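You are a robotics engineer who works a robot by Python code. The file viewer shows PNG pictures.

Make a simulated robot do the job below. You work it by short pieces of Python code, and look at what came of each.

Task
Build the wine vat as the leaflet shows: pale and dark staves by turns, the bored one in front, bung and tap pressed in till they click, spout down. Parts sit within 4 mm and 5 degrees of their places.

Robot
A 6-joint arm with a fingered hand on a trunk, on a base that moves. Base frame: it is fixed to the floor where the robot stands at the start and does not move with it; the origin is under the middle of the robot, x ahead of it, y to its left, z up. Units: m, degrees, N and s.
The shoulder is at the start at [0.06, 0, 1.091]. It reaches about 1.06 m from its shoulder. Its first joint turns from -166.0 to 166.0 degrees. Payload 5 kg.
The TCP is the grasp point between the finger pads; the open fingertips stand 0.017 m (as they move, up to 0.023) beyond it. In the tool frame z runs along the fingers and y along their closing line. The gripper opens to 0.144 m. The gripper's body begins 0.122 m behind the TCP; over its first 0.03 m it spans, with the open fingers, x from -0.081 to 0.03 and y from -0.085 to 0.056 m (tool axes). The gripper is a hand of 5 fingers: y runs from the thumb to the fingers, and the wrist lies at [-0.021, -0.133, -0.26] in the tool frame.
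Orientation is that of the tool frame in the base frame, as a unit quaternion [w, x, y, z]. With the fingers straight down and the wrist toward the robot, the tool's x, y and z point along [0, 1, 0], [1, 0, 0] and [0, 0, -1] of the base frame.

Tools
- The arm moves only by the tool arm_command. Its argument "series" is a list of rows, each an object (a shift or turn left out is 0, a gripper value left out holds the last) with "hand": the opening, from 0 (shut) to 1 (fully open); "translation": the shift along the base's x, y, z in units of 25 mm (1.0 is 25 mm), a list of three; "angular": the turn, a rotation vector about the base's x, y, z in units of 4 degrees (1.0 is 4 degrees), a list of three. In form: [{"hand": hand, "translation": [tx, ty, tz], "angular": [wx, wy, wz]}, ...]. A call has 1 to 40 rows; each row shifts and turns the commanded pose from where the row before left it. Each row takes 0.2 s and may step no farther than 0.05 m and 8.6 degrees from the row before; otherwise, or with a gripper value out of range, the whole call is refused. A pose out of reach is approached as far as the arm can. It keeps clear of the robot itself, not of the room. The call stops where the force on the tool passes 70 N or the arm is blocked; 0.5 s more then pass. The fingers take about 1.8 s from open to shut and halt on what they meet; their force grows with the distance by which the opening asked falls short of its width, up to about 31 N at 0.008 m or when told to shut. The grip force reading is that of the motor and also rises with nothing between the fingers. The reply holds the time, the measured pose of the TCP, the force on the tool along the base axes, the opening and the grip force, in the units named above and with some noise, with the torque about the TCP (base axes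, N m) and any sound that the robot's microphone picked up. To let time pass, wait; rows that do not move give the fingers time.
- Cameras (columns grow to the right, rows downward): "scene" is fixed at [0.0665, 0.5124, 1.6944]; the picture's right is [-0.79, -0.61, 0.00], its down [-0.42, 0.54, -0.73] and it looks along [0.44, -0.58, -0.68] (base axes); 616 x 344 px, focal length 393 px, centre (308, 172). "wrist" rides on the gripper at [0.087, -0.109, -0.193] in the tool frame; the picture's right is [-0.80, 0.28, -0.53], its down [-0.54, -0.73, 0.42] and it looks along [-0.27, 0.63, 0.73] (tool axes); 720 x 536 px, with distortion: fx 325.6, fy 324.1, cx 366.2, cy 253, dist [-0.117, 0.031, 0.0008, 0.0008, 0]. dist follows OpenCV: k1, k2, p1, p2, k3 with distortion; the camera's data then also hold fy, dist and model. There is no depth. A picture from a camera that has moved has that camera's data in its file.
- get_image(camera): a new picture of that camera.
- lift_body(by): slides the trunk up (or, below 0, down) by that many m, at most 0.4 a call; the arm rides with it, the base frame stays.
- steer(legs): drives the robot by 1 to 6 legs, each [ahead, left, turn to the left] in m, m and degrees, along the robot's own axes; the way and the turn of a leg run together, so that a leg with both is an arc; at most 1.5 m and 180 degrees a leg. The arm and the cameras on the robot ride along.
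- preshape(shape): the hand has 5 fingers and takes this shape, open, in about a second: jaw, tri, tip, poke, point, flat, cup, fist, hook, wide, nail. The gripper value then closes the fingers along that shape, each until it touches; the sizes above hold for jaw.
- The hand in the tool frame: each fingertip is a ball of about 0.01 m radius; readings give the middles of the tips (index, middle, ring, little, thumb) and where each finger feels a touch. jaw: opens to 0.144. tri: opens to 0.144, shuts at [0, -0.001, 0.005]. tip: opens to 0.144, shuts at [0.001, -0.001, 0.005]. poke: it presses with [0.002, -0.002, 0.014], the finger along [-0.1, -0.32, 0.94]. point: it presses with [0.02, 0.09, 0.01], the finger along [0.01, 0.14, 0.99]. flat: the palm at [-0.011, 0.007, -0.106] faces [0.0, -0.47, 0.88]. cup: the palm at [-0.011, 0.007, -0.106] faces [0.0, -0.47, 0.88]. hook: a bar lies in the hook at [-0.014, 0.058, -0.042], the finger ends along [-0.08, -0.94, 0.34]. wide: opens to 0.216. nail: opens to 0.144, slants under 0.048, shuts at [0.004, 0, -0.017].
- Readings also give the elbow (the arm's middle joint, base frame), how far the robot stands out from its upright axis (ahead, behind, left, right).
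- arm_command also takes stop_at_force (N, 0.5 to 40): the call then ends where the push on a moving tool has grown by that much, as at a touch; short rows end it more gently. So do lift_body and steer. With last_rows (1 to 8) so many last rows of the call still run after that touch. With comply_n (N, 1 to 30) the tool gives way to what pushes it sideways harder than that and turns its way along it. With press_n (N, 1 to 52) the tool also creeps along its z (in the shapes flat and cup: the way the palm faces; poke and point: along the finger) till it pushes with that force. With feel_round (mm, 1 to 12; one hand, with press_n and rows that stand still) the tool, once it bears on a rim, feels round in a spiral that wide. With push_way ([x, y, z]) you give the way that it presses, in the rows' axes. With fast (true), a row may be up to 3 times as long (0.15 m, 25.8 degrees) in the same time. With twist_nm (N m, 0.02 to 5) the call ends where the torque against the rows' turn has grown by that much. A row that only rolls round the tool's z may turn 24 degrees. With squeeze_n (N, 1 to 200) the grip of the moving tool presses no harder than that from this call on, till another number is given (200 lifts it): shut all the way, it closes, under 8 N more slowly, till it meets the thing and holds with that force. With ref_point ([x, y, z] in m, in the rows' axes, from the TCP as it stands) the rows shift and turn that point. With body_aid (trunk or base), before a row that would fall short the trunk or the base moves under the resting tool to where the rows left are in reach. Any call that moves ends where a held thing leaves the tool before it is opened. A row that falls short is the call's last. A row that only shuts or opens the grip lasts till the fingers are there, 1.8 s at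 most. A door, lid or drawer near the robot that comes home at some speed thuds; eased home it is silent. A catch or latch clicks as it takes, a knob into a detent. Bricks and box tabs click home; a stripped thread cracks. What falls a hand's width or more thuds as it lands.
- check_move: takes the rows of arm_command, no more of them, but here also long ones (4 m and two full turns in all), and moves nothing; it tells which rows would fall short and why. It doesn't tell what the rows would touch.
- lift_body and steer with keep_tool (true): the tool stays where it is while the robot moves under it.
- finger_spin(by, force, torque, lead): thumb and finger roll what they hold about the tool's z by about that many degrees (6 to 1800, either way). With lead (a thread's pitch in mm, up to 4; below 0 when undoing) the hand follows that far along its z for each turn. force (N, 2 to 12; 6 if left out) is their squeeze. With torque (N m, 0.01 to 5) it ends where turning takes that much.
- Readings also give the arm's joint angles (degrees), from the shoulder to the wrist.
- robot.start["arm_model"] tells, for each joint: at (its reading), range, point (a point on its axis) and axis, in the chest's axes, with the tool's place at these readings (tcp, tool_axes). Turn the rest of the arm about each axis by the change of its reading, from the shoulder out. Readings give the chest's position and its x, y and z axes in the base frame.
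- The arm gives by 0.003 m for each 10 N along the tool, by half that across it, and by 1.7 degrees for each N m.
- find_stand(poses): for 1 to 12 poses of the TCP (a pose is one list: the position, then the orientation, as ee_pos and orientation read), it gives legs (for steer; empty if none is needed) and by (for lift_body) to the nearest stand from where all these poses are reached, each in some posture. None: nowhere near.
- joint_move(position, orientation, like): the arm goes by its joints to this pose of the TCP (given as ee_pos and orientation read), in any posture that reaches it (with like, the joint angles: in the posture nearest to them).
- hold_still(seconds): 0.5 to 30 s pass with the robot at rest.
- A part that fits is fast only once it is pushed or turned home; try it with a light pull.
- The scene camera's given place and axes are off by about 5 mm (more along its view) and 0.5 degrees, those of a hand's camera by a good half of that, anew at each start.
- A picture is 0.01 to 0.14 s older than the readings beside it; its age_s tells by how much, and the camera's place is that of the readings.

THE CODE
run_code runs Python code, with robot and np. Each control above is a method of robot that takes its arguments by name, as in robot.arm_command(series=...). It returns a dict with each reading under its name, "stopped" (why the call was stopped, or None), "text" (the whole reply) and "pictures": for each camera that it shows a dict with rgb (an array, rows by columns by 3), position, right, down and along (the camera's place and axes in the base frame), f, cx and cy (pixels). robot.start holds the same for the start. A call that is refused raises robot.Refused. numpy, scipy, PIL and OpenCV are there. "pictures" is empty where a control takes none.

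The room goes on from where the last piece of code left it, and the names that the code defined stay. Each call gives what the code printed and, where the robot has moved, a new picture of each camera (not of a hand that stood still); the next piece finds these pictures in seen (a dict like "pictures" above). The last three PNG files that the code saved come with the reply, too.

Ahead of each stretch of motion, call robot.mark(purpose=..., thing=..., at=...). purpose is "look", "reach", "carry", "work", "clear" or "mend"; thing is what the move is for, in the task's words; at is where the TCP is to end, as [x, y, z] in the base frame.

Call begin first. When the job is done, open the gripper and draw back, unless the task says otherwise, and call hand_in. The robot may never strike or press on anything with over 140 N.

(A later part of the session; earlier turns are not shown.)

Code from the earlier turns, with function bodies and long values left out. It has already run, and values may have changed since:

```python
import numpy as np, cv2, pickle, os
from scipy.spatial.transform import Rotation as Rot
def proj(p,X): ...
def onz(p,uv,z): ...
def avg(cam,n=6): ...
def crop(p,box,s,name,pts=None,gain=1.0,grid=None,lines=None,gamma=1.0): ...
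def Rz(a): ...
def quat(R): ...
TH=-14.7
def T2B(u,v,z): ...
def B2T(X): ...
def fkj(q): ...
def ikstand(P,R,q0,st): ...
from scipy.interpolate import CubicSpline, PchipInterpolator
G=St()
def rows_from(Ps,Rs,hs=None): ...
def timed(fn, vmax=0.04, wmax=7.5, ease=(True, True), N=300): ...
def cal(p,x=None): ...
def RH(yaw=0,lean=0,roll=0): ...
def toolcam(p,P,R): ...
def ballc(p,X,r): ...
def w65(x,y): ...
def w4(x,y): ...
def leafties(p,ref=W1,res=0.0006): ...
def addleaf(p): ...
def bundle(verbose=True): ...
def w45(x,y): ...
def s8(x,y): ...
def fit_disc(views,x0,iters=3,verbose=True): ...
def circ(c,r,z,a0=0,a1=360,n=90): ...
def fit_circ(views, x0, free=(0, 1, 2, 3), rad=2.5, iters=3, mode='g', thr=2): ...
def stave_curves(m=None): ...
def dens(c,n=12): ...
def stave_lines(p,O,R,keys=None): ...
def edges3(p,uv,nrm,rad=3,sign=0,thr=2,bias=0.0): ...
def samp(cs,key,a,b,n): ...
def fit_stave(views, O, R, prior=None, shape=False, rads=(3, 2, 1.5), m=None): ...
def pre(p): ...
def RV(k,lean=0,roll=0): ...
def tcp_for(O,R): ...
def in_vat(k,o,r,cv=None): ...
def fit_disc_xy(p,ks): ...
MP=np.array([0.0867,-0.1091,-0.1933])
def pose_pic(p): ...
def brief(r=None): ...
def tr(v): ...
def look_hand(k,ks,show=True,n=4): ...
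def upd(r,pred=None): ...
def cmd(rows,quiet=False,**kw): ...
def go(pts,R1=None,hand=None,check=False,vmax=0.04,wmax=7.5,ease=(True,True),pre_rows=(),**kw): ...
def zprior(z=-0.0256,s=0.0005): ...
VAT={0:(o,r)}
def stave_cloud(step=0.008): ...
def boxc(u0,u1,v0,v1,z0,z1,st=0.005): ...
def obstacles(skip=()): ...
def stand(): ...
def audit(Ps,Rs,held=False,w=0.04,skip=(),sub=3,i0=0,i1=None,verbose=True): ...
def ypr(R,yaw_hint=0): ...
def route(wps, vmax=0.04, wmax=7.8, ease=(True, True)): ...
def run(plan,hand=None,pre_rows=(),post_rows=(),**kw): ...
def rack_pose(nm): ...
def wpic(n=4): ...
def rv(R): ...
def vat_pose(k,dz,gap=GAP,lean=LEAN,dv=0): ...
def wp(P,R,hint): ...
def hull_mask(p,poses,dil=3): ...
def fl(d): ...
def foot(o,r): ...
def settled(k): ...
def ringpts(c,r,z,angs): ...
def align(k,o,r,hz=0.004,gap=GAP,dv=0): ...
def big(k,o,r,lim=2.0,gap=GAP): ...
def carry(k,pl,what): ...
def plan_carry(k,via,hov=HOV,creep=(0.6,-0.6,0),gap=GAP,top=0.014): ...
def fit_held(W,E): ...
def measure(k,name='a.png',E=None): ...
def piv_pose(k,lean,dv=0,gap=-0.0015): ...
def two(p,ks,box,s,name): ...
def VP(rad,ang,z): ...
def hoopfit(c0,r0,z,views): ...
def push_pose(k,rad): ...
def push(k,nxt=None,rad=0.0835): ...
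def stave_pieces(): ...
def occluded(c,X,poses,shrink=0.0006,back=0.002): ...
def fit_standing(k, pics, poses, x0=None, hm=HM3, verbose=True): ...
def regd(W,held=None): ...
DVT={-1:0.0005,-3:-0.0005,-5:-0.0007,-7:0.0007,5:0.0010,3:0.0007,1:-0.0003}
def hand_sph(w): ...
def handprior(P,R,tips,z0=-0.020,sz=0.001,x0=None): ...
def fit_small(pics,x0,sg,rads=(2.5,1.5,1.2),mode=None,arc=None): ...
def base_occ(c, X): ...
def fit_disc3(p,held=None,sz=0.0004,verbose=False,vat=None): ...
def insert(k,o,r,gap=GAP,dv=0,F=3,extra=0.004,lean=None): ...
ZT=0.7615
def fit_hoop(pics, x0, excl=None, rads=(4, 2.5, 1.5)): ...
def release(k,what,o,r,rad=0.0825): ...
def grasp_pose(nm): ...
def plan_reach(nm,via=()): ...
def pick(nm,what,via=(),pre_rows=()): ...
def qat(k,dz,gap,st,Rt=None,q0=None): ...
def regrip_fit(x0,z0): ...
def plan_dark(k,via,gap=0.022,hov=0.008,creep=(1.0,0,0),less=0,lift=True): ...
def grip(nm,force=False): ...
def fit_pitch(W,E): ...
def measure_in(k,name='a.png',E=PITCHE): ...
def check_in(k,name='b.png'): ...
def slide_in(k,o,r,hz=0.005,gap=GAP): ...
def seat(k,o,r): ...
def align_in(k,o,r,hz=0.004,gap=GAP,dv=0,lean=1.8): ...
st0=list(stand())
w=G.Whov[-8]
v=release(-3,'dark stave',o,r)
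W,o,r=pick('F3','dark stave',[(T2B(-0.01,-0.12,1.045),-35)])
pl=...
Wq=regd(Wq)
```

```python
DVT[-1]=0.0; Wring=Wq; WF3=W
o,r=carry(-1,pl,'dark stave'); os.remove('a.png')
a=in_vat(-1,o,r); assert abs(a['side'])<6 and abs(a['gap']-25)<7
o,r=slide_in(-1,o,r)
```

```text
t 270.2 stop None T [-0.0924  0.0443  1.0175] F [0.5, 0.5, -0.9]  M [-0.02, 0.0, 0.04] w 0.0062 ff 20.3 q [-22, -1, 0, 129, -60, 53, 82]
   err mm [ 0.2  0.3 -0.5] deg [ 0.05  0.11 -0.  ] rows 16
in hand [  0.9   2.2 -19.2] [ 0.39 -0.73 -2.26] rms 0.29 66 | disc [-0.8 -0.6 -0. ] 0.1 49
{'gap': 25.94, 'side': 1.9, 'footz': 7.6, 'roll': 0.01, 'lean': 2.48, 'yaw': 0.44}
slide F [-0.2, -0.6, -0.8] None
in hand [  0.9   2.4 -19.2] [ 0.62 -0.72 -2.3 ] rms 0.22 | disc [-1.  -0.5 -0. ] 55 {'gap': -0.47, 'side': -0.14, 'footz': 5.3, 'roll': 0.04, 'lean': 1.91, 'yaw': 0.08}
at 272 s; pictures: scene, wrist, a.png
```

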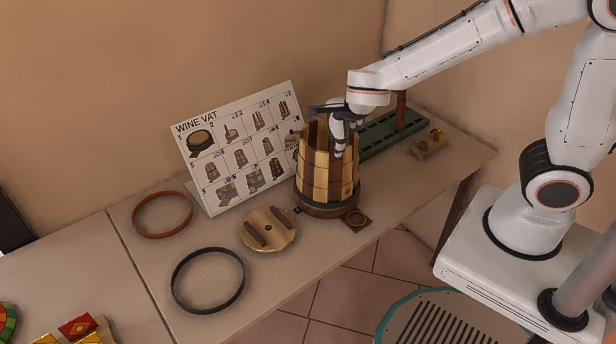

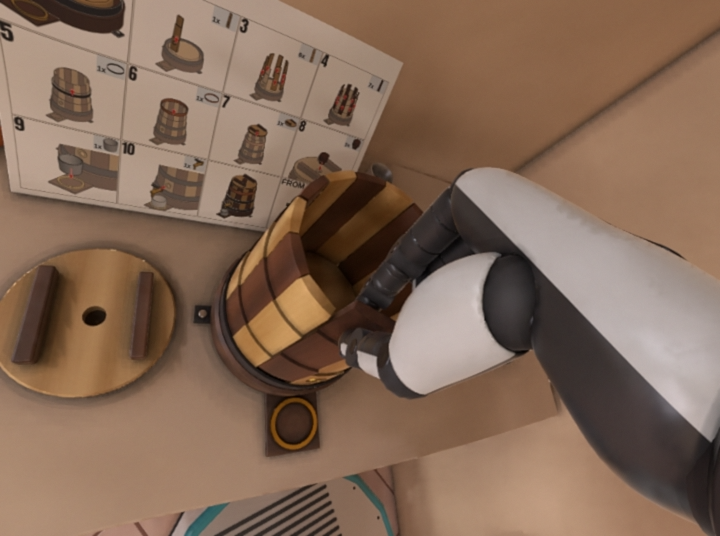

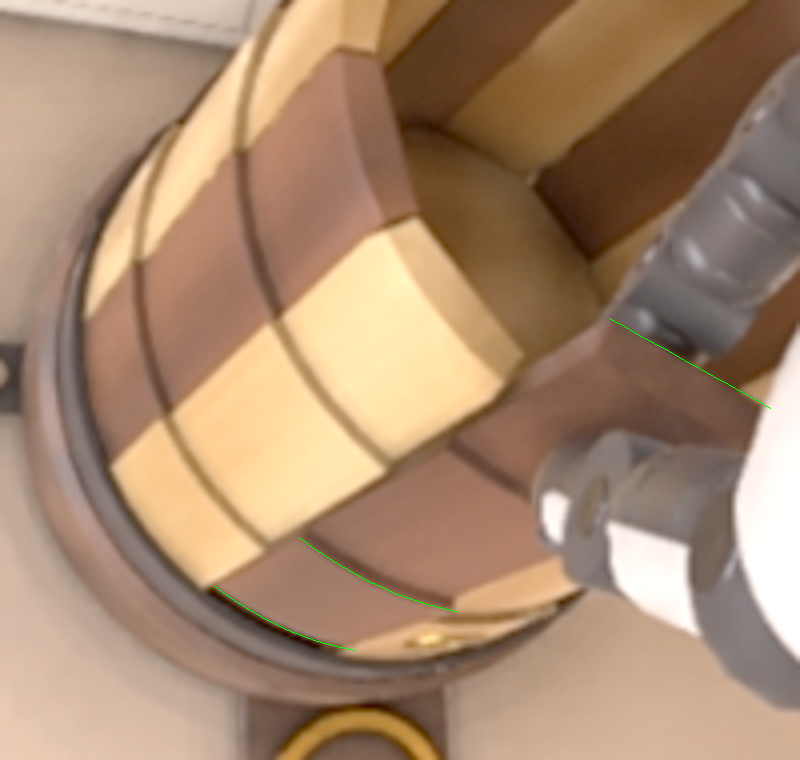

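```python
o,r=seat(-1,o,r); os.remove('a.png')
v=release(-1,'dark stave',o,r)
W,o,r=pick('F4','dark stave',v+[(T2B(-0.02,-0.12,1.045),-15)])
WF4=W; DVT[1]=0.0
pl=plan_dark(1,[(T2B(0.055,-0.40,1.01),2),(T2B(-0.04,-0.22,1.03),14),(T2B(-0.095,-0.09,1.028),24)],gap=0.025,creep=(0.8,0,0)); a=audit(pl[0],pl[1],held=True,w=0.008)
assert min(x[0] for x in a[3:-2])>0.012
o,r=carry(1,pl,'dark stave')
a=in_vat(1,o,r); assert abs(a['side'])<6 and abs(a['gap']-25)<7
o,r=slide_in(1,o,r)
```

```text
corr [ 0.1  0.1 -1. ] [ 0.  0. -0.] | stop stopped in row 10: foot z -23.4 F [0.5, -0.8, -0.4] 
in hand [  0.9   2.2 -19.2] [ 0.57 -0.72 -2.16] rms 0.1 | disc [-1.  -0.1 -0.1] 56 {'gap': -1.96, 'side': 0.04, 'footz': -23.4, 'roll': 0.12, 'lean': 1.68, 'yaw': -0.04}
lever 8.8 [2.2, -0.5, 1.4]
reach clear 7 14 margin 17
t 281.9 stop None T [ 0.0853 -0.4113  0.947 ] F [-0.4, 0.2, 0.8]  M [-0.03, -0.01, 0.0] w 0.0375 ff 0.0 q [45, 31, 0, 96, 25, 33, -65]
   err mm [-0.3  0.3 -0.3] deg [0.03 0.06 0.04] rows 17
before closing: at pads [-1.6  3.5  5.1] rot [-0.86 -0.54  0.42] rms 0.31 48
w 0.006 ff 20.2
in hand [ -1.5   2.6 -20. ] [ 0.04  0.54 -3.51] rms 0.47 46
clear: 0(rack) 1(rack) 24 30 35 63 73 84 94 73 52 34 20 16 8(base)
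margin min 5.5 minJ5 21.0 max dq [ 7.  6.  0.  6.  5.  4. 13.] end [  7. -12.   0. 140.  21.  21. -43.]
t 288.3 stop stopped in row 15: the held thing left the tool; the commanded pose is now the measured one T [-0.0944 -0.0416  1.0179] F [-0.6, -0.5, -0.1]  M [0.02, 0.01, 0.02] w 0.0002 ff 9.9 q [7, -12, 0, 140, 20, 21, -42]
    {'stopped in row 15': 'the held thing left the tool; the commanded pose is now the measured one'}
   err mm [-0.2  1.   0.7] deg [-0.14 -0.1   0.07] rows 15
Traceback (most recent call last):
  File "code90", line 8, in <module>
    o,r=carry(1,pl,'dark stave')
        ~~~~~^^^^^^^^^^^^^^^^^^^
  File "code43", line 6, in carry
    r=run(pl); assert not r['stopped']
                      ^^^^^^^^^^^^^^^^
AssertionError
at 288 s; pictures: scene, wrist, b.png
```

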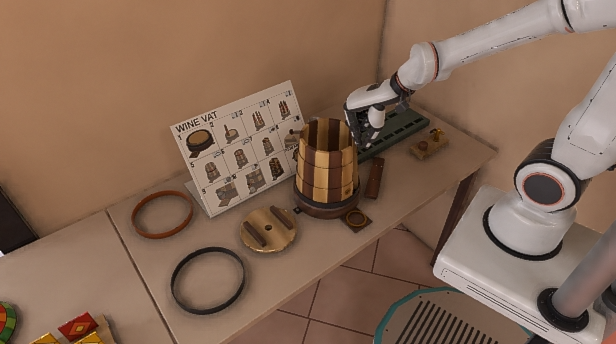

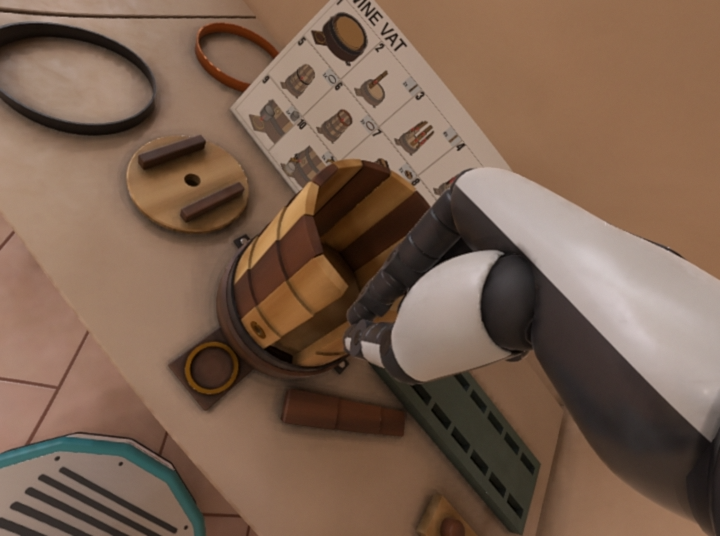

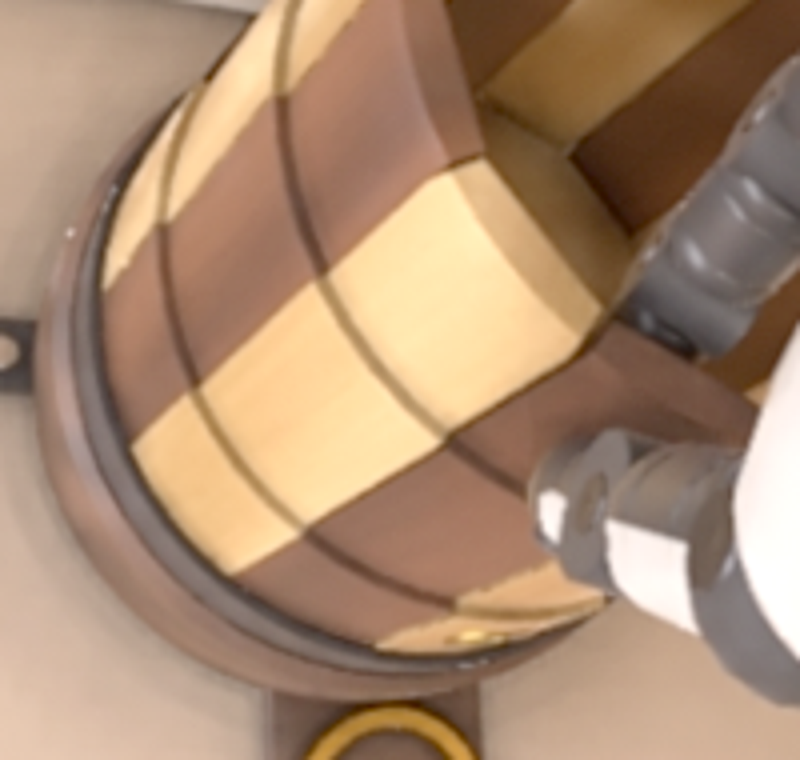

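```python
print(G.r['text'])
Wd=regd(wpic(5)); Sd=avg('scene',8)
crop(Wd,(220,290,480,500),5,'a.png',gain=1.5,gamma=0.7,grid=20)
crop(Sd,(285,100,455,240),7.5,'b.png',gain=1.4,gamma=0.7,grid=10)
```

```text
clock: 288.3
ee_pos: [0.4576, -0.2435, 1.0174]
orientation: [-0.001, 0.66, 0.751, -0.011]
contact_force: [-0.6, -0.5, -0.1]
ft_torque: [0.02, 0.01, 0.02]
gripper_width: 0.0002
finger_force: 9.9
shape: tip
fingertips: [[0.0019, 0.0071, 0.0054], [-0.012, -0.0048, -0.0672], [-0.0357, -0.0092, -0.0794], [-0.0527, -0.0122, -0.0878], [-0.0015, -0.012, 0.0042]]
joint angles: [7.0, -11.5, 0.0, 139.9, 20.4, 20.7, -41.8]
elbow: [-0.0121, -0.2332, 1.507]
joints allow a turn about the tool's z of: [0.0, 0.0]
trunk travel left (down, up): [-0.56, 0.03]
robot x, y, heading: [-0.0352, -0.2388, 0.0]
stands out: [0.562, 0.319, 0.319, 0.319]
chest position: [-0.0384, -0.2392, 1.151]
chest axes: [[1.0, 0.0036, -0.0004], [-0.0036, 1.0, -0.0004], [0.0004, 0.0004, 1.0]]
stopped in row 15: the held thing left the tool; the commanded pose is now the measured one
reg [-0.9 -1.2 -0. ] 0.13 58
at 289 s; pictures: a.png, b.png
```

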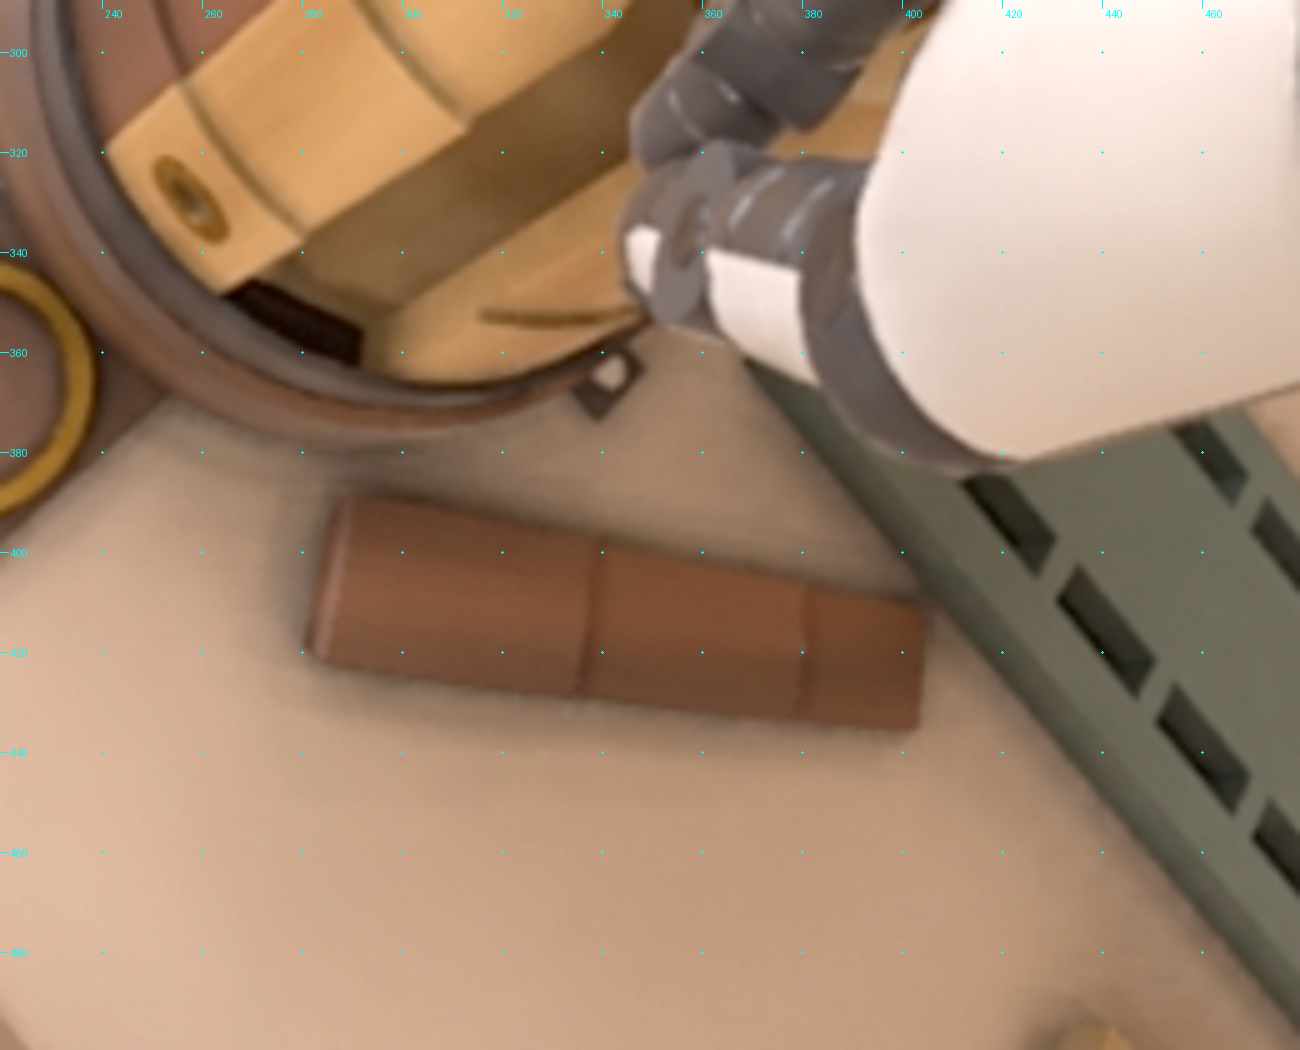

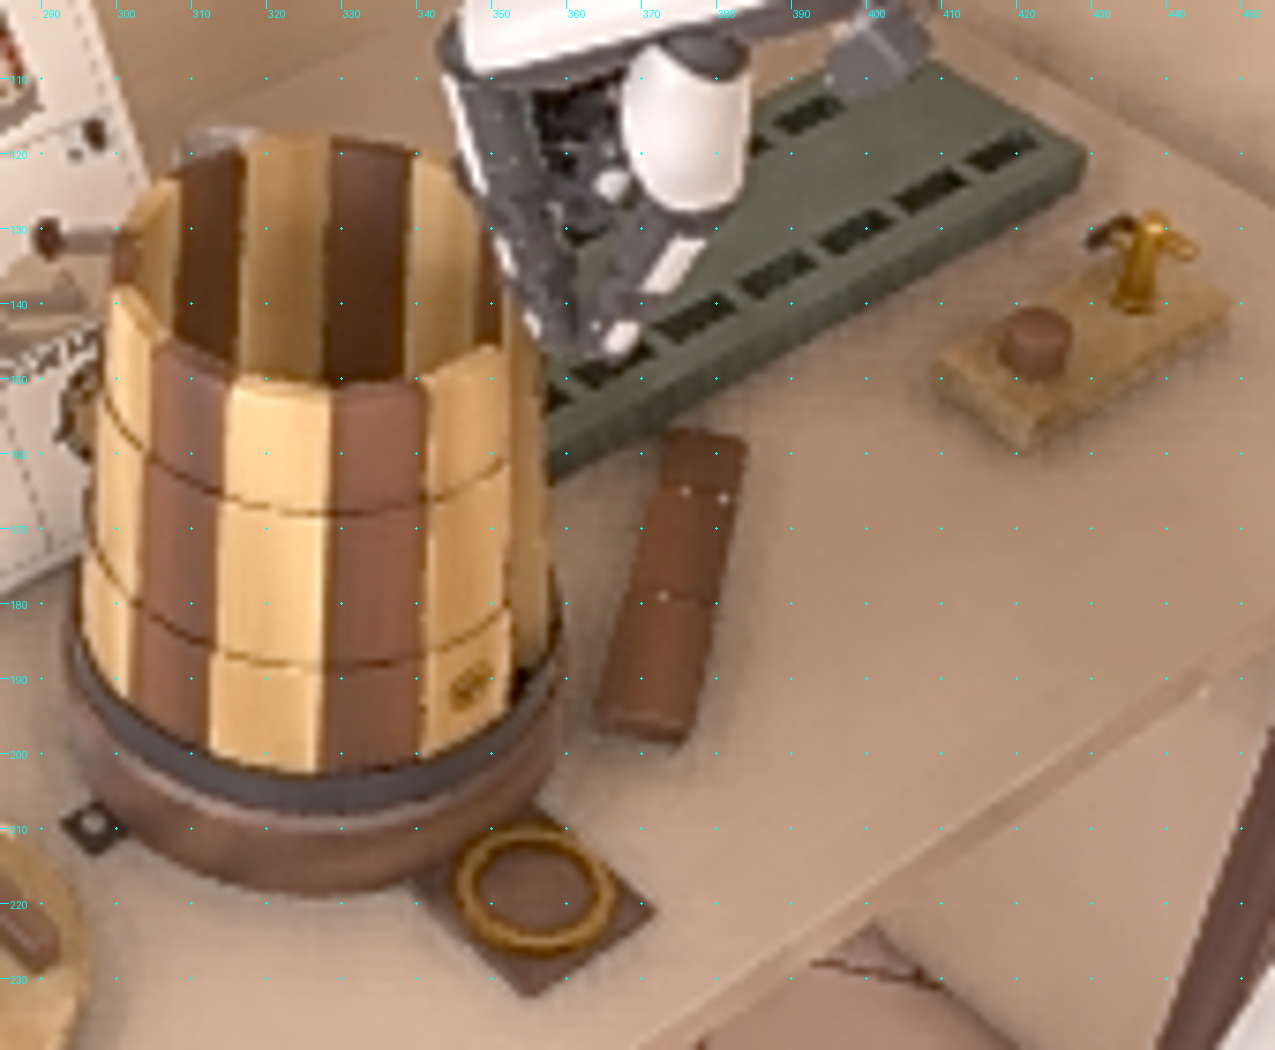

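```python
def d5(x,y): return (220+x/5-.5,290+y/5-.5)
q=cal(Wd); ft=onz(q,[d5(345,497),d5(312,660)],ZT+0.012).mean(0); tp=onz(q,[d5(928,606),d5(918,728)],ZT+0.008).mean(0)
zs=(ft-tp); zs[2]=0; print(B2T(ft),B2T(tp),np.linalg.norm(zs)); zs/=np.linalg.norm(zs); ys=np.array([0,0,-1.]); rs=np.c_[np.cross(ys,zs),ys,zs]; os_=np.r_[tp[:2],ZT]
LYE=[('OL0',.15,.85,4,0),('OL1',.1,.9,6,0),('OL2',.1,.9,6,0),('OR0',.15,.85,4,0),('OR1',.1,.9,6,0),('OR2',.1,.9,6,0),('u0',.15,.85,5,0),('footI',.15,.85,5,0)]
ol,rl,_,rms,n=fit_stave([(Wd,LYE,1),(Sd,LYE,1)],os_,rs,prior=lambda o,r:np.repeat(np.r_[(o[2]-ZT)/0.0003,r[2,0]/0.002,r[2,2]/0.002],6))
print(B2T(ol),B2T(foot(ol,rl)),np.degrees(np.arctan2(*(Rz(-TH)@rl[:,2])[1::-1])),rms)
crop(Wd,(260,360,430,460),7,'a.png',gain=1.5,gamma=0.7,lines=stave_lines(Wd,ol,rl))
# slot outline from the last rack picture
ZR=0.7865
def slot(nm,hu=0.009,hv=0.024,u0=0.0675):
    i=int(nm[1]); c=np.array([u0+(0.085 if nm[0]=='B' else 0),-0.1893-0.0557*i]); return np.array([T2B(c[0]+a*hu,c[1]+b*hv,ZR) for a,b in ((-1,-1),(-1,1),(1,1),(1,-1),(-1,-1))])
crop(WF3,(80,180,330,380),5,'b.png',gain=2.2,gamma=0.7,lines=[proj(cal(WF3),slot(n)) for n in ('F0','F1','F2','B0','B1')])
```

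```text
[-0.1045 -0.0977  0.7735] [ 0.0143 -0.2571  0.7695] 0.19878561238704928
[ 0.0149 -0.2606  0.7615] [-0.1044 -0.0979  0.7615] 126.24620457085535 0.45088744252430757
at 289 s; pictures: a.png, b.png
```

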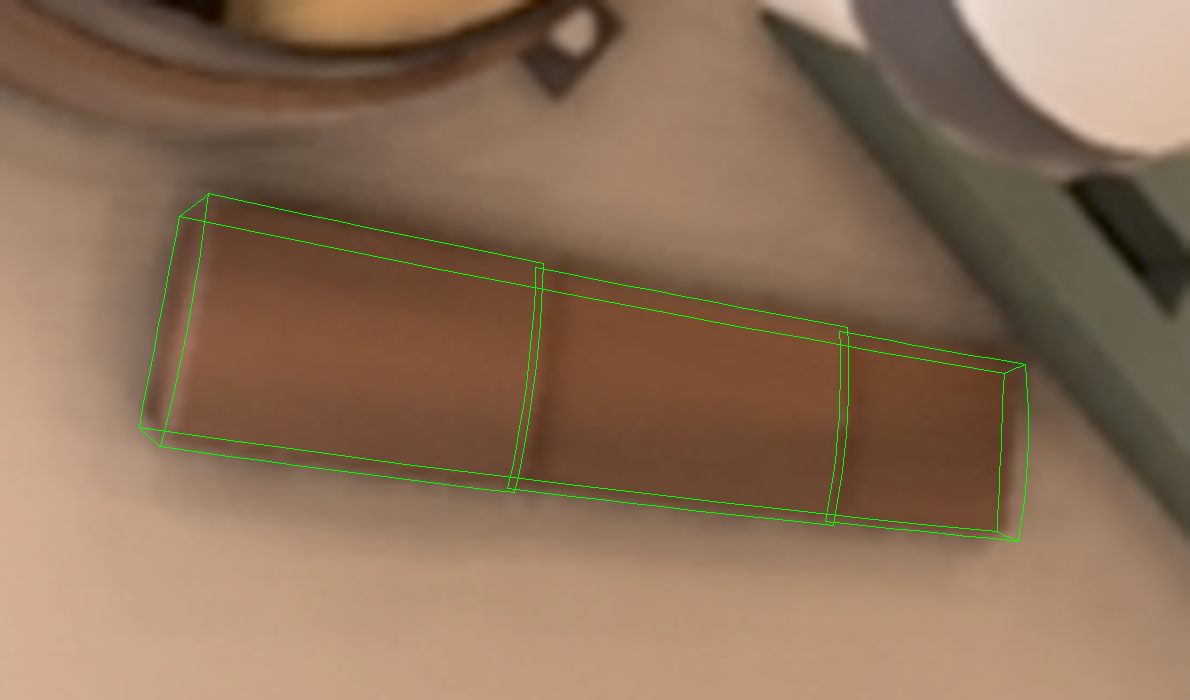

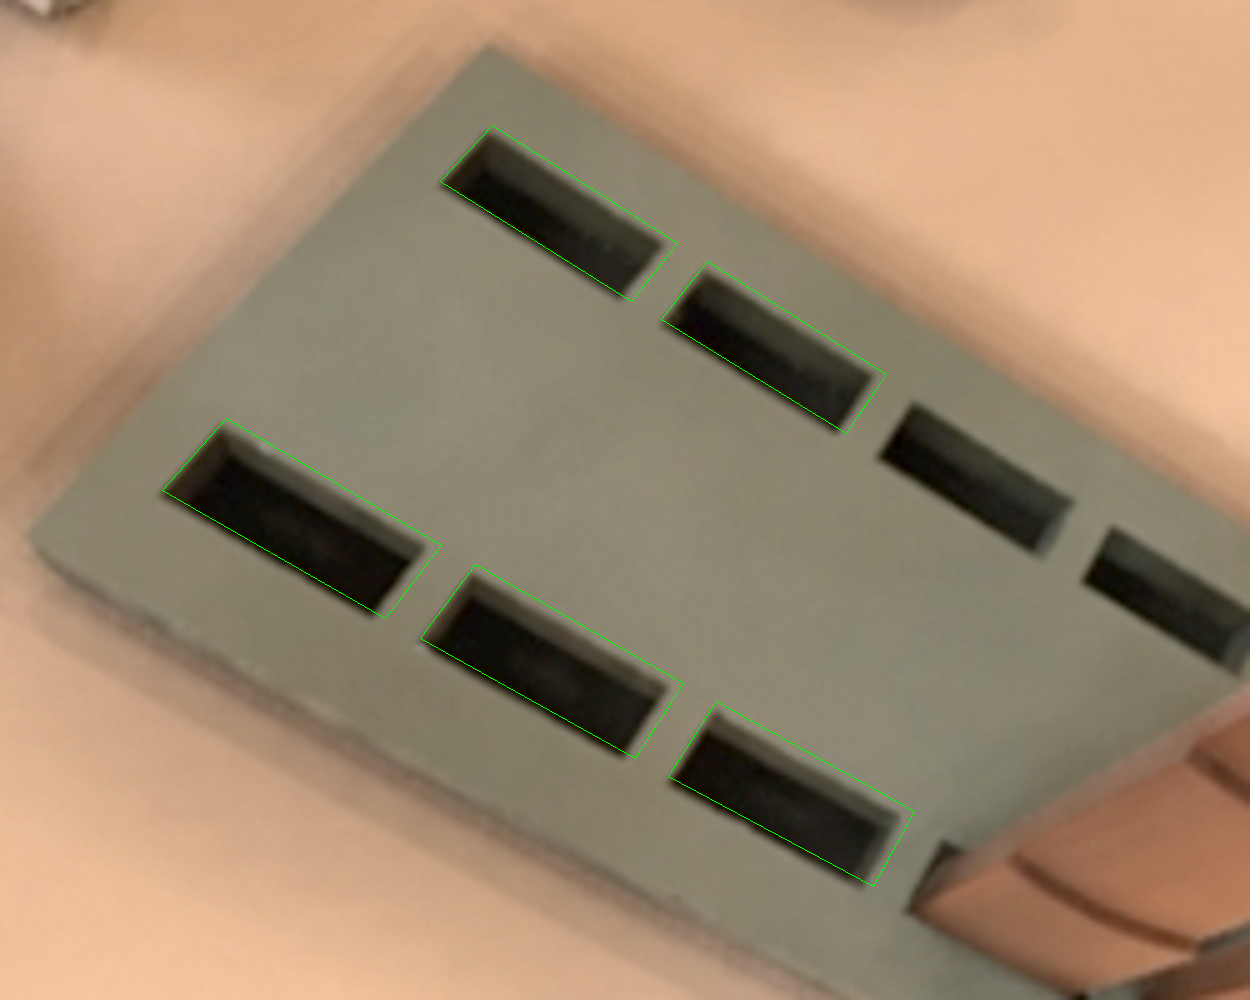

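```python
import inspect
from PIL import Image
S=avg('scene',4); W=wpic(3)
Image.fromarray(S['rgb'].astype(np.uint8)).resize((1232,688),Image.LANCZOS).save('s.png')
Image.fromarray(W['rgb'].astype(np.uint8)).resize((1080,804),Image.LANCZOS).save('w.png')
```

```text
at 289 s; pictures: s.png, w.png
```

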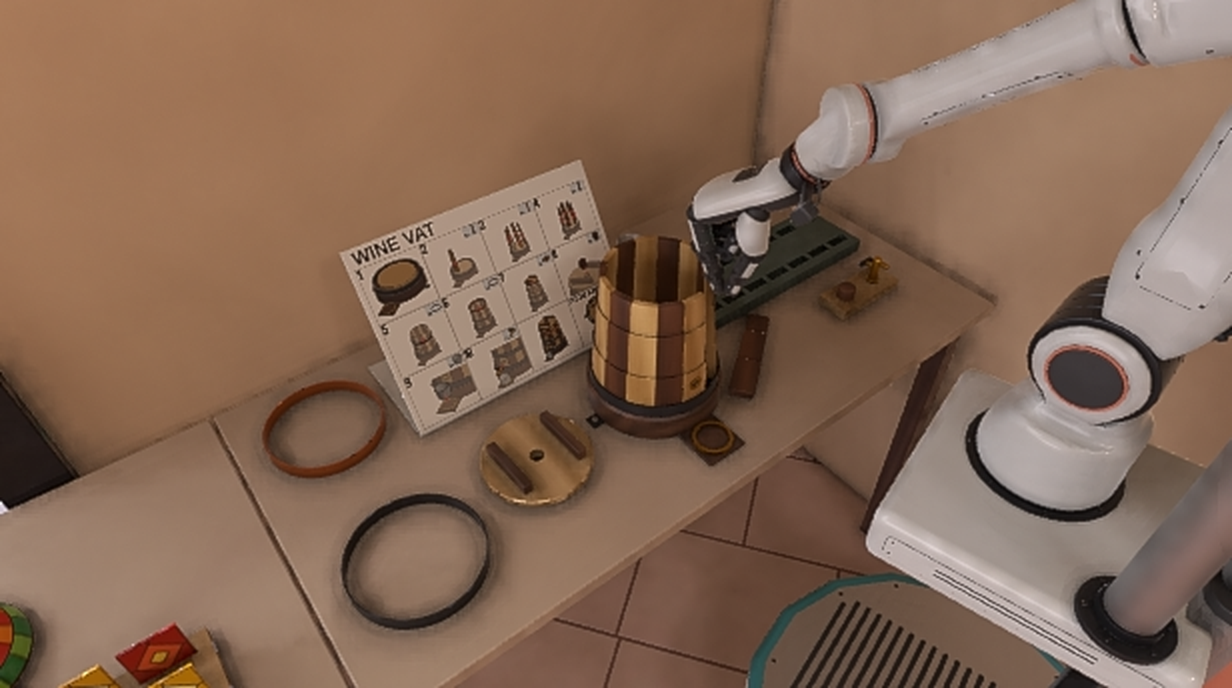

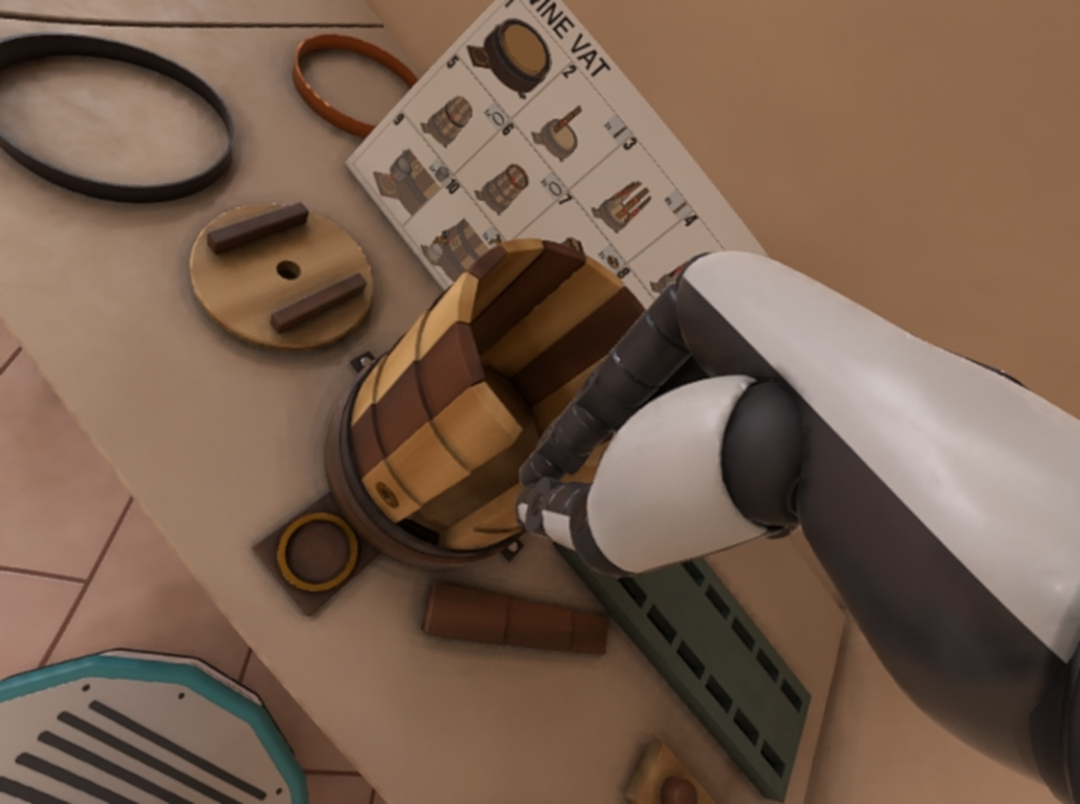

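```python
def route2(wps,vmax=0.04,wmax=7.8,ease=(True,True),P0=None,R0_=None):
    # wps: (P,R or None)
    Pa=G.P if P0 is None else P0; Ra=G.R if R0_ is None else R0_
    P=np.array([Pa]+[w[0] for w in wps])
    A=np.array([np.zeros(3)]+[np.full(3,np.nan) if w[1] is None else Rot.from_matrix(w[1]@Ra.T).as_rotvec() for w in wps])
    d=np.r_[0,np.cumsum(np.linalg.norm(np.diff(P,axis=0),axis=1)+1e-6)]
    ok=~np.isnan(A[:,0])
    for j in range(3): A[:,j]=np.interp(d,d[ok],A[ok,j])
    d=np.r_[0,np.cumsum(np.maximum(np.linalg.norm(np.diff(P,axis=0),axis=1),np.degrees(np.linalg.norm(np.diff(A,axis=0),axis=1))*0.003)+1e-6)]; d/=d[-1]
    cs=PchipInterpolator(d,np.c_[P,A])
    def fn(s):
        x=cs(s); return x[:3],Rot.from_rotvec(x[3:]).as_matrix()@Ra
    Ps,Rs,s=timed(fn,vmax,wmax,ease); return Ps,Rs,G.yaw
def iks(Ps,Rs,q=None,st=None):
    q=np.array(G.r['joint angles']) if q is None else q; st=st or stand(); out=[]
    for P,R in zip(Ps,Rs):
        q,e=ikstand(P,R,q,st); out.append(np.r_[q,e*1e3])
    return np.array(out)
RTS=np.array([[0,0,1],[1,0,0],[0,1,0.]])   # stave axes in the tool for the side grip
Rg=rl@RTS.T; print(ypr(Rg))
Pg=ol+rl[:,2]*0.075+np.array([0,0,0.021]); print(B2T(Pg))
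def RR(lean): return RH(0,lean)@RTS.T
pl=route([(T2B(-0.108,-0.075,1.022),None,None,None),(T2B(-0.08,-0.17,0.985),None,None,None),(T2B(-0.033,-0.2,0.88),36.2,0,0),(Pg+[0,0,0.045],36.2,0,0)])
audit(pl[0],pl[1],w=0.0); Q=iks(pl[0],pl[1]); print(Q[[0,-1]].round())
for nm in ('F1','F2'):
    c=slot(nm)[:4].mean(0)
    for lean in (15,):
        R=RR(lean); P=c+[0,0,0.008]-R[:,0]*0.1266
        p2=route2([(Pg+[0,0,0.03],Rg),(T2B(-0.02,-0.25,0.93),None),(P+[0,0,0.02],R),(P,R)],P0=Pg,R0_=Rg)
        Q2=iks(p2[0],p2[1],Q[-1,:7]); print(nm,lean); print(Q2[::2].round())
        R=RR(4); P=c+[0,0,-0.021]-R[:,0]*0.1266; print(ikstand(P,R,Q2[-1,:7],stand())[0].round(),'cam',B2T(P+R@MP).round(3))
```

```text
[36.2462  0.0001  0.0019]
[-0.0295 -0.2001  0.7825]
clear: 14(h:k2) 20 35 47 61 70 73 72 64 57
margin min 5.1 minJ5 23.0 max dq [ 8.  8.  0.  4.  8.  4. 18.] end [  36.   29.    0.  125.   75.   35. -143.]
[[   7.  -12.    0.  140.   21.   21.  -43.    0.]
 [  36.   29.    0.  125.   75.   35. -143.    0.]]
F1 15
[[  36.   36.    0.  124.   84.   35. -154.    0.]
 [  36.   30.    0.  125.   77.   35. -146.    0.]
 [  38.   21.    0.  131.   81.   39. -163.    0.]
 [  42.   17.    0.  135.   85.   46. -185.    0.]
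 [  47.   16.    0.  138.   86.   56. -208.    0.]
 [  49.   21.    0.  137.   86.   67. -230.    0.]
 [  49.   29.    0.  131.   84.   76. -249.    0.]
 [  47.   38.    0.  122.   81.   84. -263.    0.]
 [  47.   43.    0.  118.   80.   86. -268.    0.]]
[  49.   53.    0.  118.   76.  101. -291.] cam [-0.123 -0.354  0.819]
F2 15
[[  36.   36.    0.  124.   84.   35. -154.    0.]
 [  36.   30.    0.  125.   77.   35. -146.    0.]
 [  38.   21.    0.  131.   81.   39. -162.    0.]
 [  42.   16.    0.  136.   85.   46. -185.    0.]
 [  47.   16.    0.  138.   86.   56. -208.    0.]
 [  51.   22.    0.  135.   84.   67. -229.    0.]
 [  52.   31.    0.  128.   80.   77. -247.    0.]
 [  53.   41.    0.  116.   74.   86. -260.    0.]
 [  53.   46.    0.  113.   73.   88. -264.    0.]]
[  55.   55.    0.  112.   70.  101. -286.] cam [-0.123 -0.41   0.819]
at 289 s; pictures: none, as the robot has not moved
```

```python
def fkb(q,st=None):
    st=st or stand(); p,r,J,_=fkj(np.array(q,float)); Rb=Rz(st[2]); return Rb@p+np.array([st[0],st[1],1.0904+st[3]]),Rb@r
def flip(q):
    q=np.array(q,float).copy(); q[4]+=180 if q[4]<0 else -180; q[5]*=-1; q[6]+=180 if q[6]<0 else -180; return q
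def jline(q0,q1,n=10,w=0.0):
    tree,lab=obstacles()
    for f in np.linspace(0,1,n+1):
        q=q0*(1-f)+q1*f; P,R=fkb(q); H=hand_sph(w); d,j=tree.query(P+H[:,:3]@R.T); d=d-H[:,3]
        dc=tree.query(P+R@MP)[0]
        print(round(f,1),B2T(P).round(3),ypr(R).round(),'clear',round(d.min()*1e3),lab[j[d.argmin()]],'cam',B2T(P+R@MP).round(2),round(dc*1e3))
q0=np.array(G.r['joint angles'])
Ph=Pg+[0,0,0.06]
qh,e=ikstand(Ph,Rg,flip(Q[-1,:7]),stand()); print(qh.round(),e)
for P1 in (T2B(-0.115,-0.085,1.02),T2B(-0.09,-0.18,0.98)):
    q1,e=ikstand(P1,G.R,q0,stand()); print('from',q1.round()); jline(q1,qh)
for nm in ('F1',):
    c=slot(nm)[:4].mean(0); R=RR(15); P=c+[0,0,0.008]-R[:,0]*0.1266
    p2=route2([(Pg+[0,0,0.03],Rg),(T2B(-0.02,-0.25,0.93),None),(P+[0,0,0.02],R),(P,R)],P0=Pg,R0_=Rg)
    Q2=iks(p2[0],p2[1],qh); print(Q2[::2].round())
    R=RR(4); P=c+[0,0,-0.021]-R[:,0]*0.1266; print(ikstand(P,R,Q2[-1,:7],stand())[0].round())
    Pq,Rq=grasp_pose(nm); print('regrip',ikstand(Pq,Rq,q0,stand())[0].round())
```

```text
[ 36.  27.   0. 126. -90. -36.  58.] 5.041445296267434e-06
from [ 15. -16.   0. 144.  29.  26. -58.]
0.0 [-0.115 -0.085  1.02 ] [22.  1. -1.] clear 39 k2 cam [-0.25 -0.04  1.21] 266
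0.1 [-0.094 -0.134  1.004] [18.  3. -7.] clear 50 k3 cam [-0.22 -0.06  1.19] 236
0.2 [-0.07  -0.175  0.993] [ 15.   3. -12.] clear 68 k3 cam [-0.2  -0.08  1.17] 211
0.3 [-0.045 -0.208  0.985] [ 14.   1. -17.] clear 88 k4 cam [-0.18 -0.1   1.15] 189
0.4 [-0.02  -0.231  0.976] [ 15.  -0. -20.] clear 107 k4 cam [-0.16 -0.12  1.13] 170
0.5 [ 0.001 -0.243  0.965] [ 17.  -2. -21.] clear 118 k4 cam [-0.15 -0.13  1.11] 158
0.6 [ 0.017 -0.245  0.949] [ 20.  -4. -20.] clear 121 k4 cam [-0.14 -0.15  1.09] 150
0.7 [ 0.024 -0.238  0.927] [ 24.  -4. -18.] clear 115 k4 cam [-0.14 -0.16  1.08] 147
0.8 [ 0.02  -0.227  0.901] [ 28.  -4. -13.] clear 100 rack cam [-0.15 -0.17  1.06] 151
0.9 [ 0.002 -0.213  0.872] [32. -3. -7.] clear 74 rack cam [-0.16 -0.18  1.05] 161
1.0 [-0.029 -0.2    0.842] [36.  0.  0.] clear 67 rack cam [-0.17 -0.19  1.04] 176
from [ 32.  -4.   0. 140.  49.  30. -95.]
0.0 [-0.09 -0.18  0.98] [22.  1. -1.] clear 79 k3 cam [-0.22 -0.14  1.17] 244
0.1 [-0.097 -0.223  0.956] [18.  7. -6.] clear 114 k3 cam [-0.21 -0.15  1.15] 228
0.2 [-0.093 -0.264  0.942] [ 14.  10. -12.] clear 148 k3 cam [-0.2  -0.16  1.13] 213
0.3 [-0.078 -0.298  0.934] [ 12.  10. -17.] clear 143 tap cam [-0.18 -0.18  1.11] 201
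0.4 [-0.055 -0.32   0.929] [ 11.   8. -21.] clear 123 tap cam [-0.17 -0.19  1.09] 191
0.5 [-0.029 -0.328  0.924] [ 13.   5. -23.] clear 113 tap cam [-0.16 -0.2   1.08] 183
0.6 [-0.005 -0.32   0.916] [ 16.   2. -23.] clear 113 tap cam [-0.15 -0.2   1.06] 175
0.7 [ 0.012 -0.299  0.903] [ 21.  -1. -20.] clear 102 rack cam [-0.14 -0.2   1.05] 169
0.8 [ 0.016 -0.268  0.886] [ 26.  -2. -15.] clear 85 rack cam [-0.15 -0.2   1.04] 167
0.9 [ 0.002 -0.232  0.865] [31. -2. -8.] clear 67 rack cam [-0.16 -0.19  1.04] 169
1.0 [-0.029 -0.2    0.842] [36.  0.  0.] clear 67 rack cam [-0.17 -0.19  1.04] 176
[[ 36.  36.   0. 124. -78. -35.  44.   0.]
 [ 36.  30.   0. 125. -85. -35.  52.   0.]
 [ 38.  21.   0. 131. -79. -39.  37.   0.]
 [ 42.  17.   0. 135. -71. -46.  19.   0.]
 [ 47.  16.   0. 138. -64. -56.   2.   0.]
 [ 49.  21.   0. 137. -58. -67. -14.   0.]
 [ 49.  29.   0. 131. -53. -76. -26.   0.]
 [ 47.  38.   0. 122. -51. -84. -35.   0.]
 [ 47.  43.   0. 118. -49. -86. -38.   0.]]
[  50.   53.    0.  118.  -41. -101.  -48.]
regrip [ 28.  23.   0. 109.  18.  21. -39.]
at 289 s; pictures: none, as the robot has not moved
```

```python
robot.mark(purpose='mend',thing='fallen dark stave',at=Pg.tolist())
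r=go([T2B(-0.115,-0.085,1.022)])
r=upd(robot.joint_move(position=Ph.tolist(),orientation=list(quat(Rg)),like=[float(x) for x in qh])); brief(); G.yaw=36.2
r=upd(robot.preshape(shape='tri')); brief(); print(r['fingertips'])
W=wpic(4); WH=W
crop(W,(180,200,520,460),3,'a.png',gain=1.2,gamma=0.8,lines=stave_lines(W,ol,rl))
```

```text
t 289.3 stop stopped in row 1: the held thing left the tool; the commanded pose is now the measured one T [-0.0947 -0.0414  1.0175] F [0.0, -0.1, -0.2]  M [-0.04, -0.01, 0.02] w 0.0002 ff 19.8 q [7, -12, 0, 140, 20, 21, -42]
    {'stopped in row 1': 'the held thing left the tool; the commanded pose is now the measured one'}
   err mm [30.7 37.1 -4.5] deg [-0.01  0.02  0.  ] rows 4
t 293.1 stop None T [-0.0297 -0.2013  0.8431] F [0.3, 0.1, 0.4]  M [0.02, 0.01, 0.0] w 0.0002 ff 20.6 q [36, 27, 0, 126, -89, -36, 58]
t 294.0 stop None T [-0.0291 -0.2016  0.8437] F [0.0, 0.6, 0.1]  M [0.01, -0.02, 0.03] w 0.1331 ff 0.0 q [36, 27, 0, 126, -89, -36, 58]
[[0.0091, 0.0727, 0.0072], [-0.0127, 0.0685, 0.0059], [-0.0363, -0.0088, -0.0839], [-0.0515, -0.0122, -0.0899], [-0.0006, -0.0794, 0.0037]]
at 294 s; pictures: scene, wrist, a.png
```

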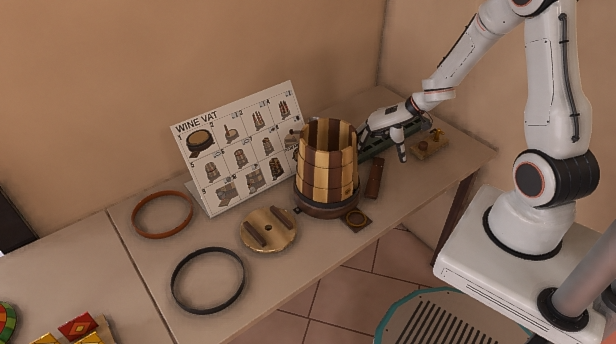

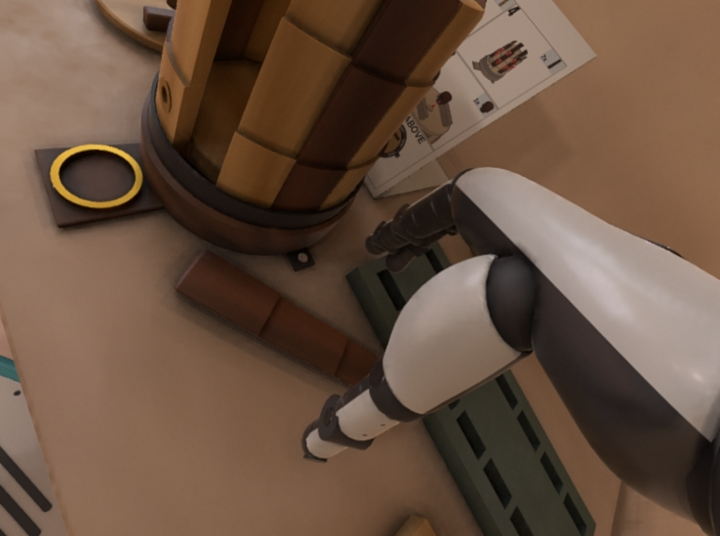

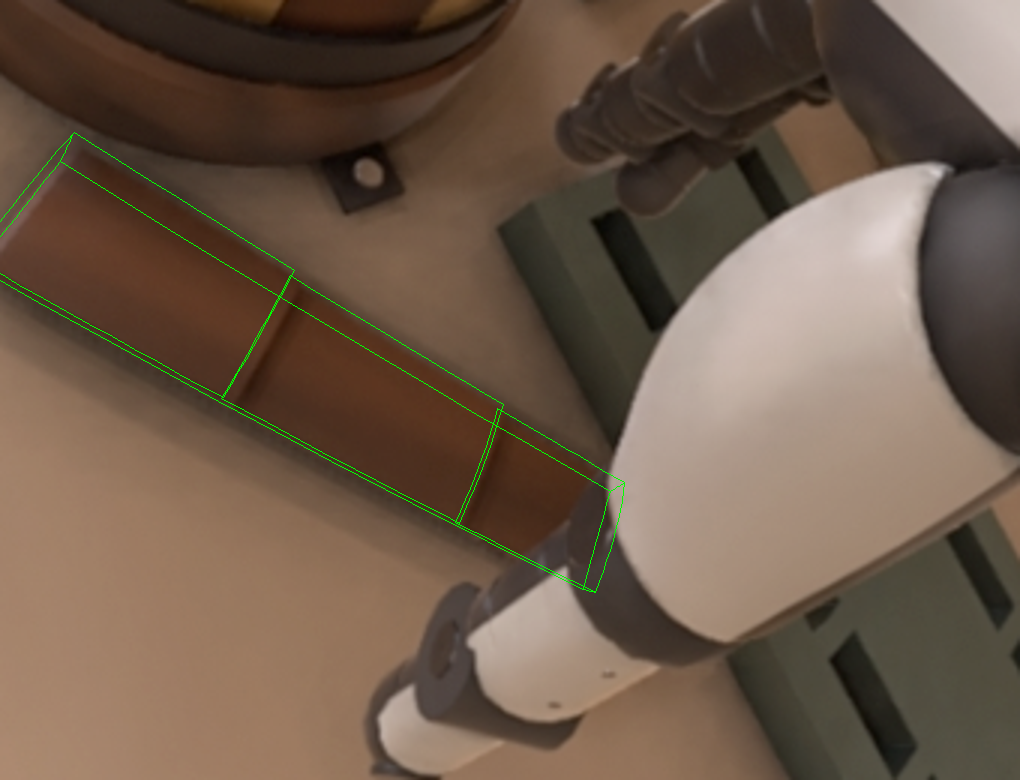

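```python
LYE=[('OL2',0.1,0.9,8,0),('OL1',0.1,0.9,8,0),('OR2',0.1,0.9,8,0),('OR1',0.1,0.9,8,0),('d2',0.15,0.85,6,0),('d1',0.15,0.85,6,0),('d0',0.15,0.85,6,0)]
o0=ol-rl[:,2]*0.003
pr=lambda o,r:np.repeat(np.r_[(o[2]-ZT)/0.0007,(o-o0)[:2]/0.005,rv(r@rl.T)[:2]/0.2],3)
o,r,_,rms,n=fit_stave([(WH,LYE,1)],o0,rl,prior=pr,rads=(3,2,1.5)); print(B2T(o),B2T(ol),rv(r@rl.T),rms,n)
crop(WH,(160,230,400,410),5,'a.png',gain=1.3,gamma=0.7,lines=stave_lines(WH,o,r))
c=slot('F1')[:4].mean(0); R=RR(15); P=c+[0,0,0.008]-R[:,0]*0.1266; R4=RR(3)
p2=route2([(Pg,Rg),(Pg+[0,0,0.03],Rg),(T2B(-0.02,-0.25,0.93),None),(P+[0,0,0.02],R),(P,R),(c+[0,0,-0.021]-R4[:,0]*0.1266,R4)])
print(robot.check_move(series=rows_from(p2[0],p2[1]))['text'][:600],len(p2[0]))
o_l,r_l=o,r
```

```text
[ 0.0167 -0.2642  0.7608] [ 0.0149 -0.2606  0.7615] [-0.28  0.01 -0.06] 0.7788269537871642 59
every row is in reach
fingertips at the last pose, as now bent (base frame): [[0.594, -0.407, 0.879], [0.595, -0.41, 0.903], [0.488, -0.469, 0.931], [0.483, -0.47, 0.947], [0.551, -0.561, 0.891]] 20
at 294 s; pictures: scene, wrist, a.png
```

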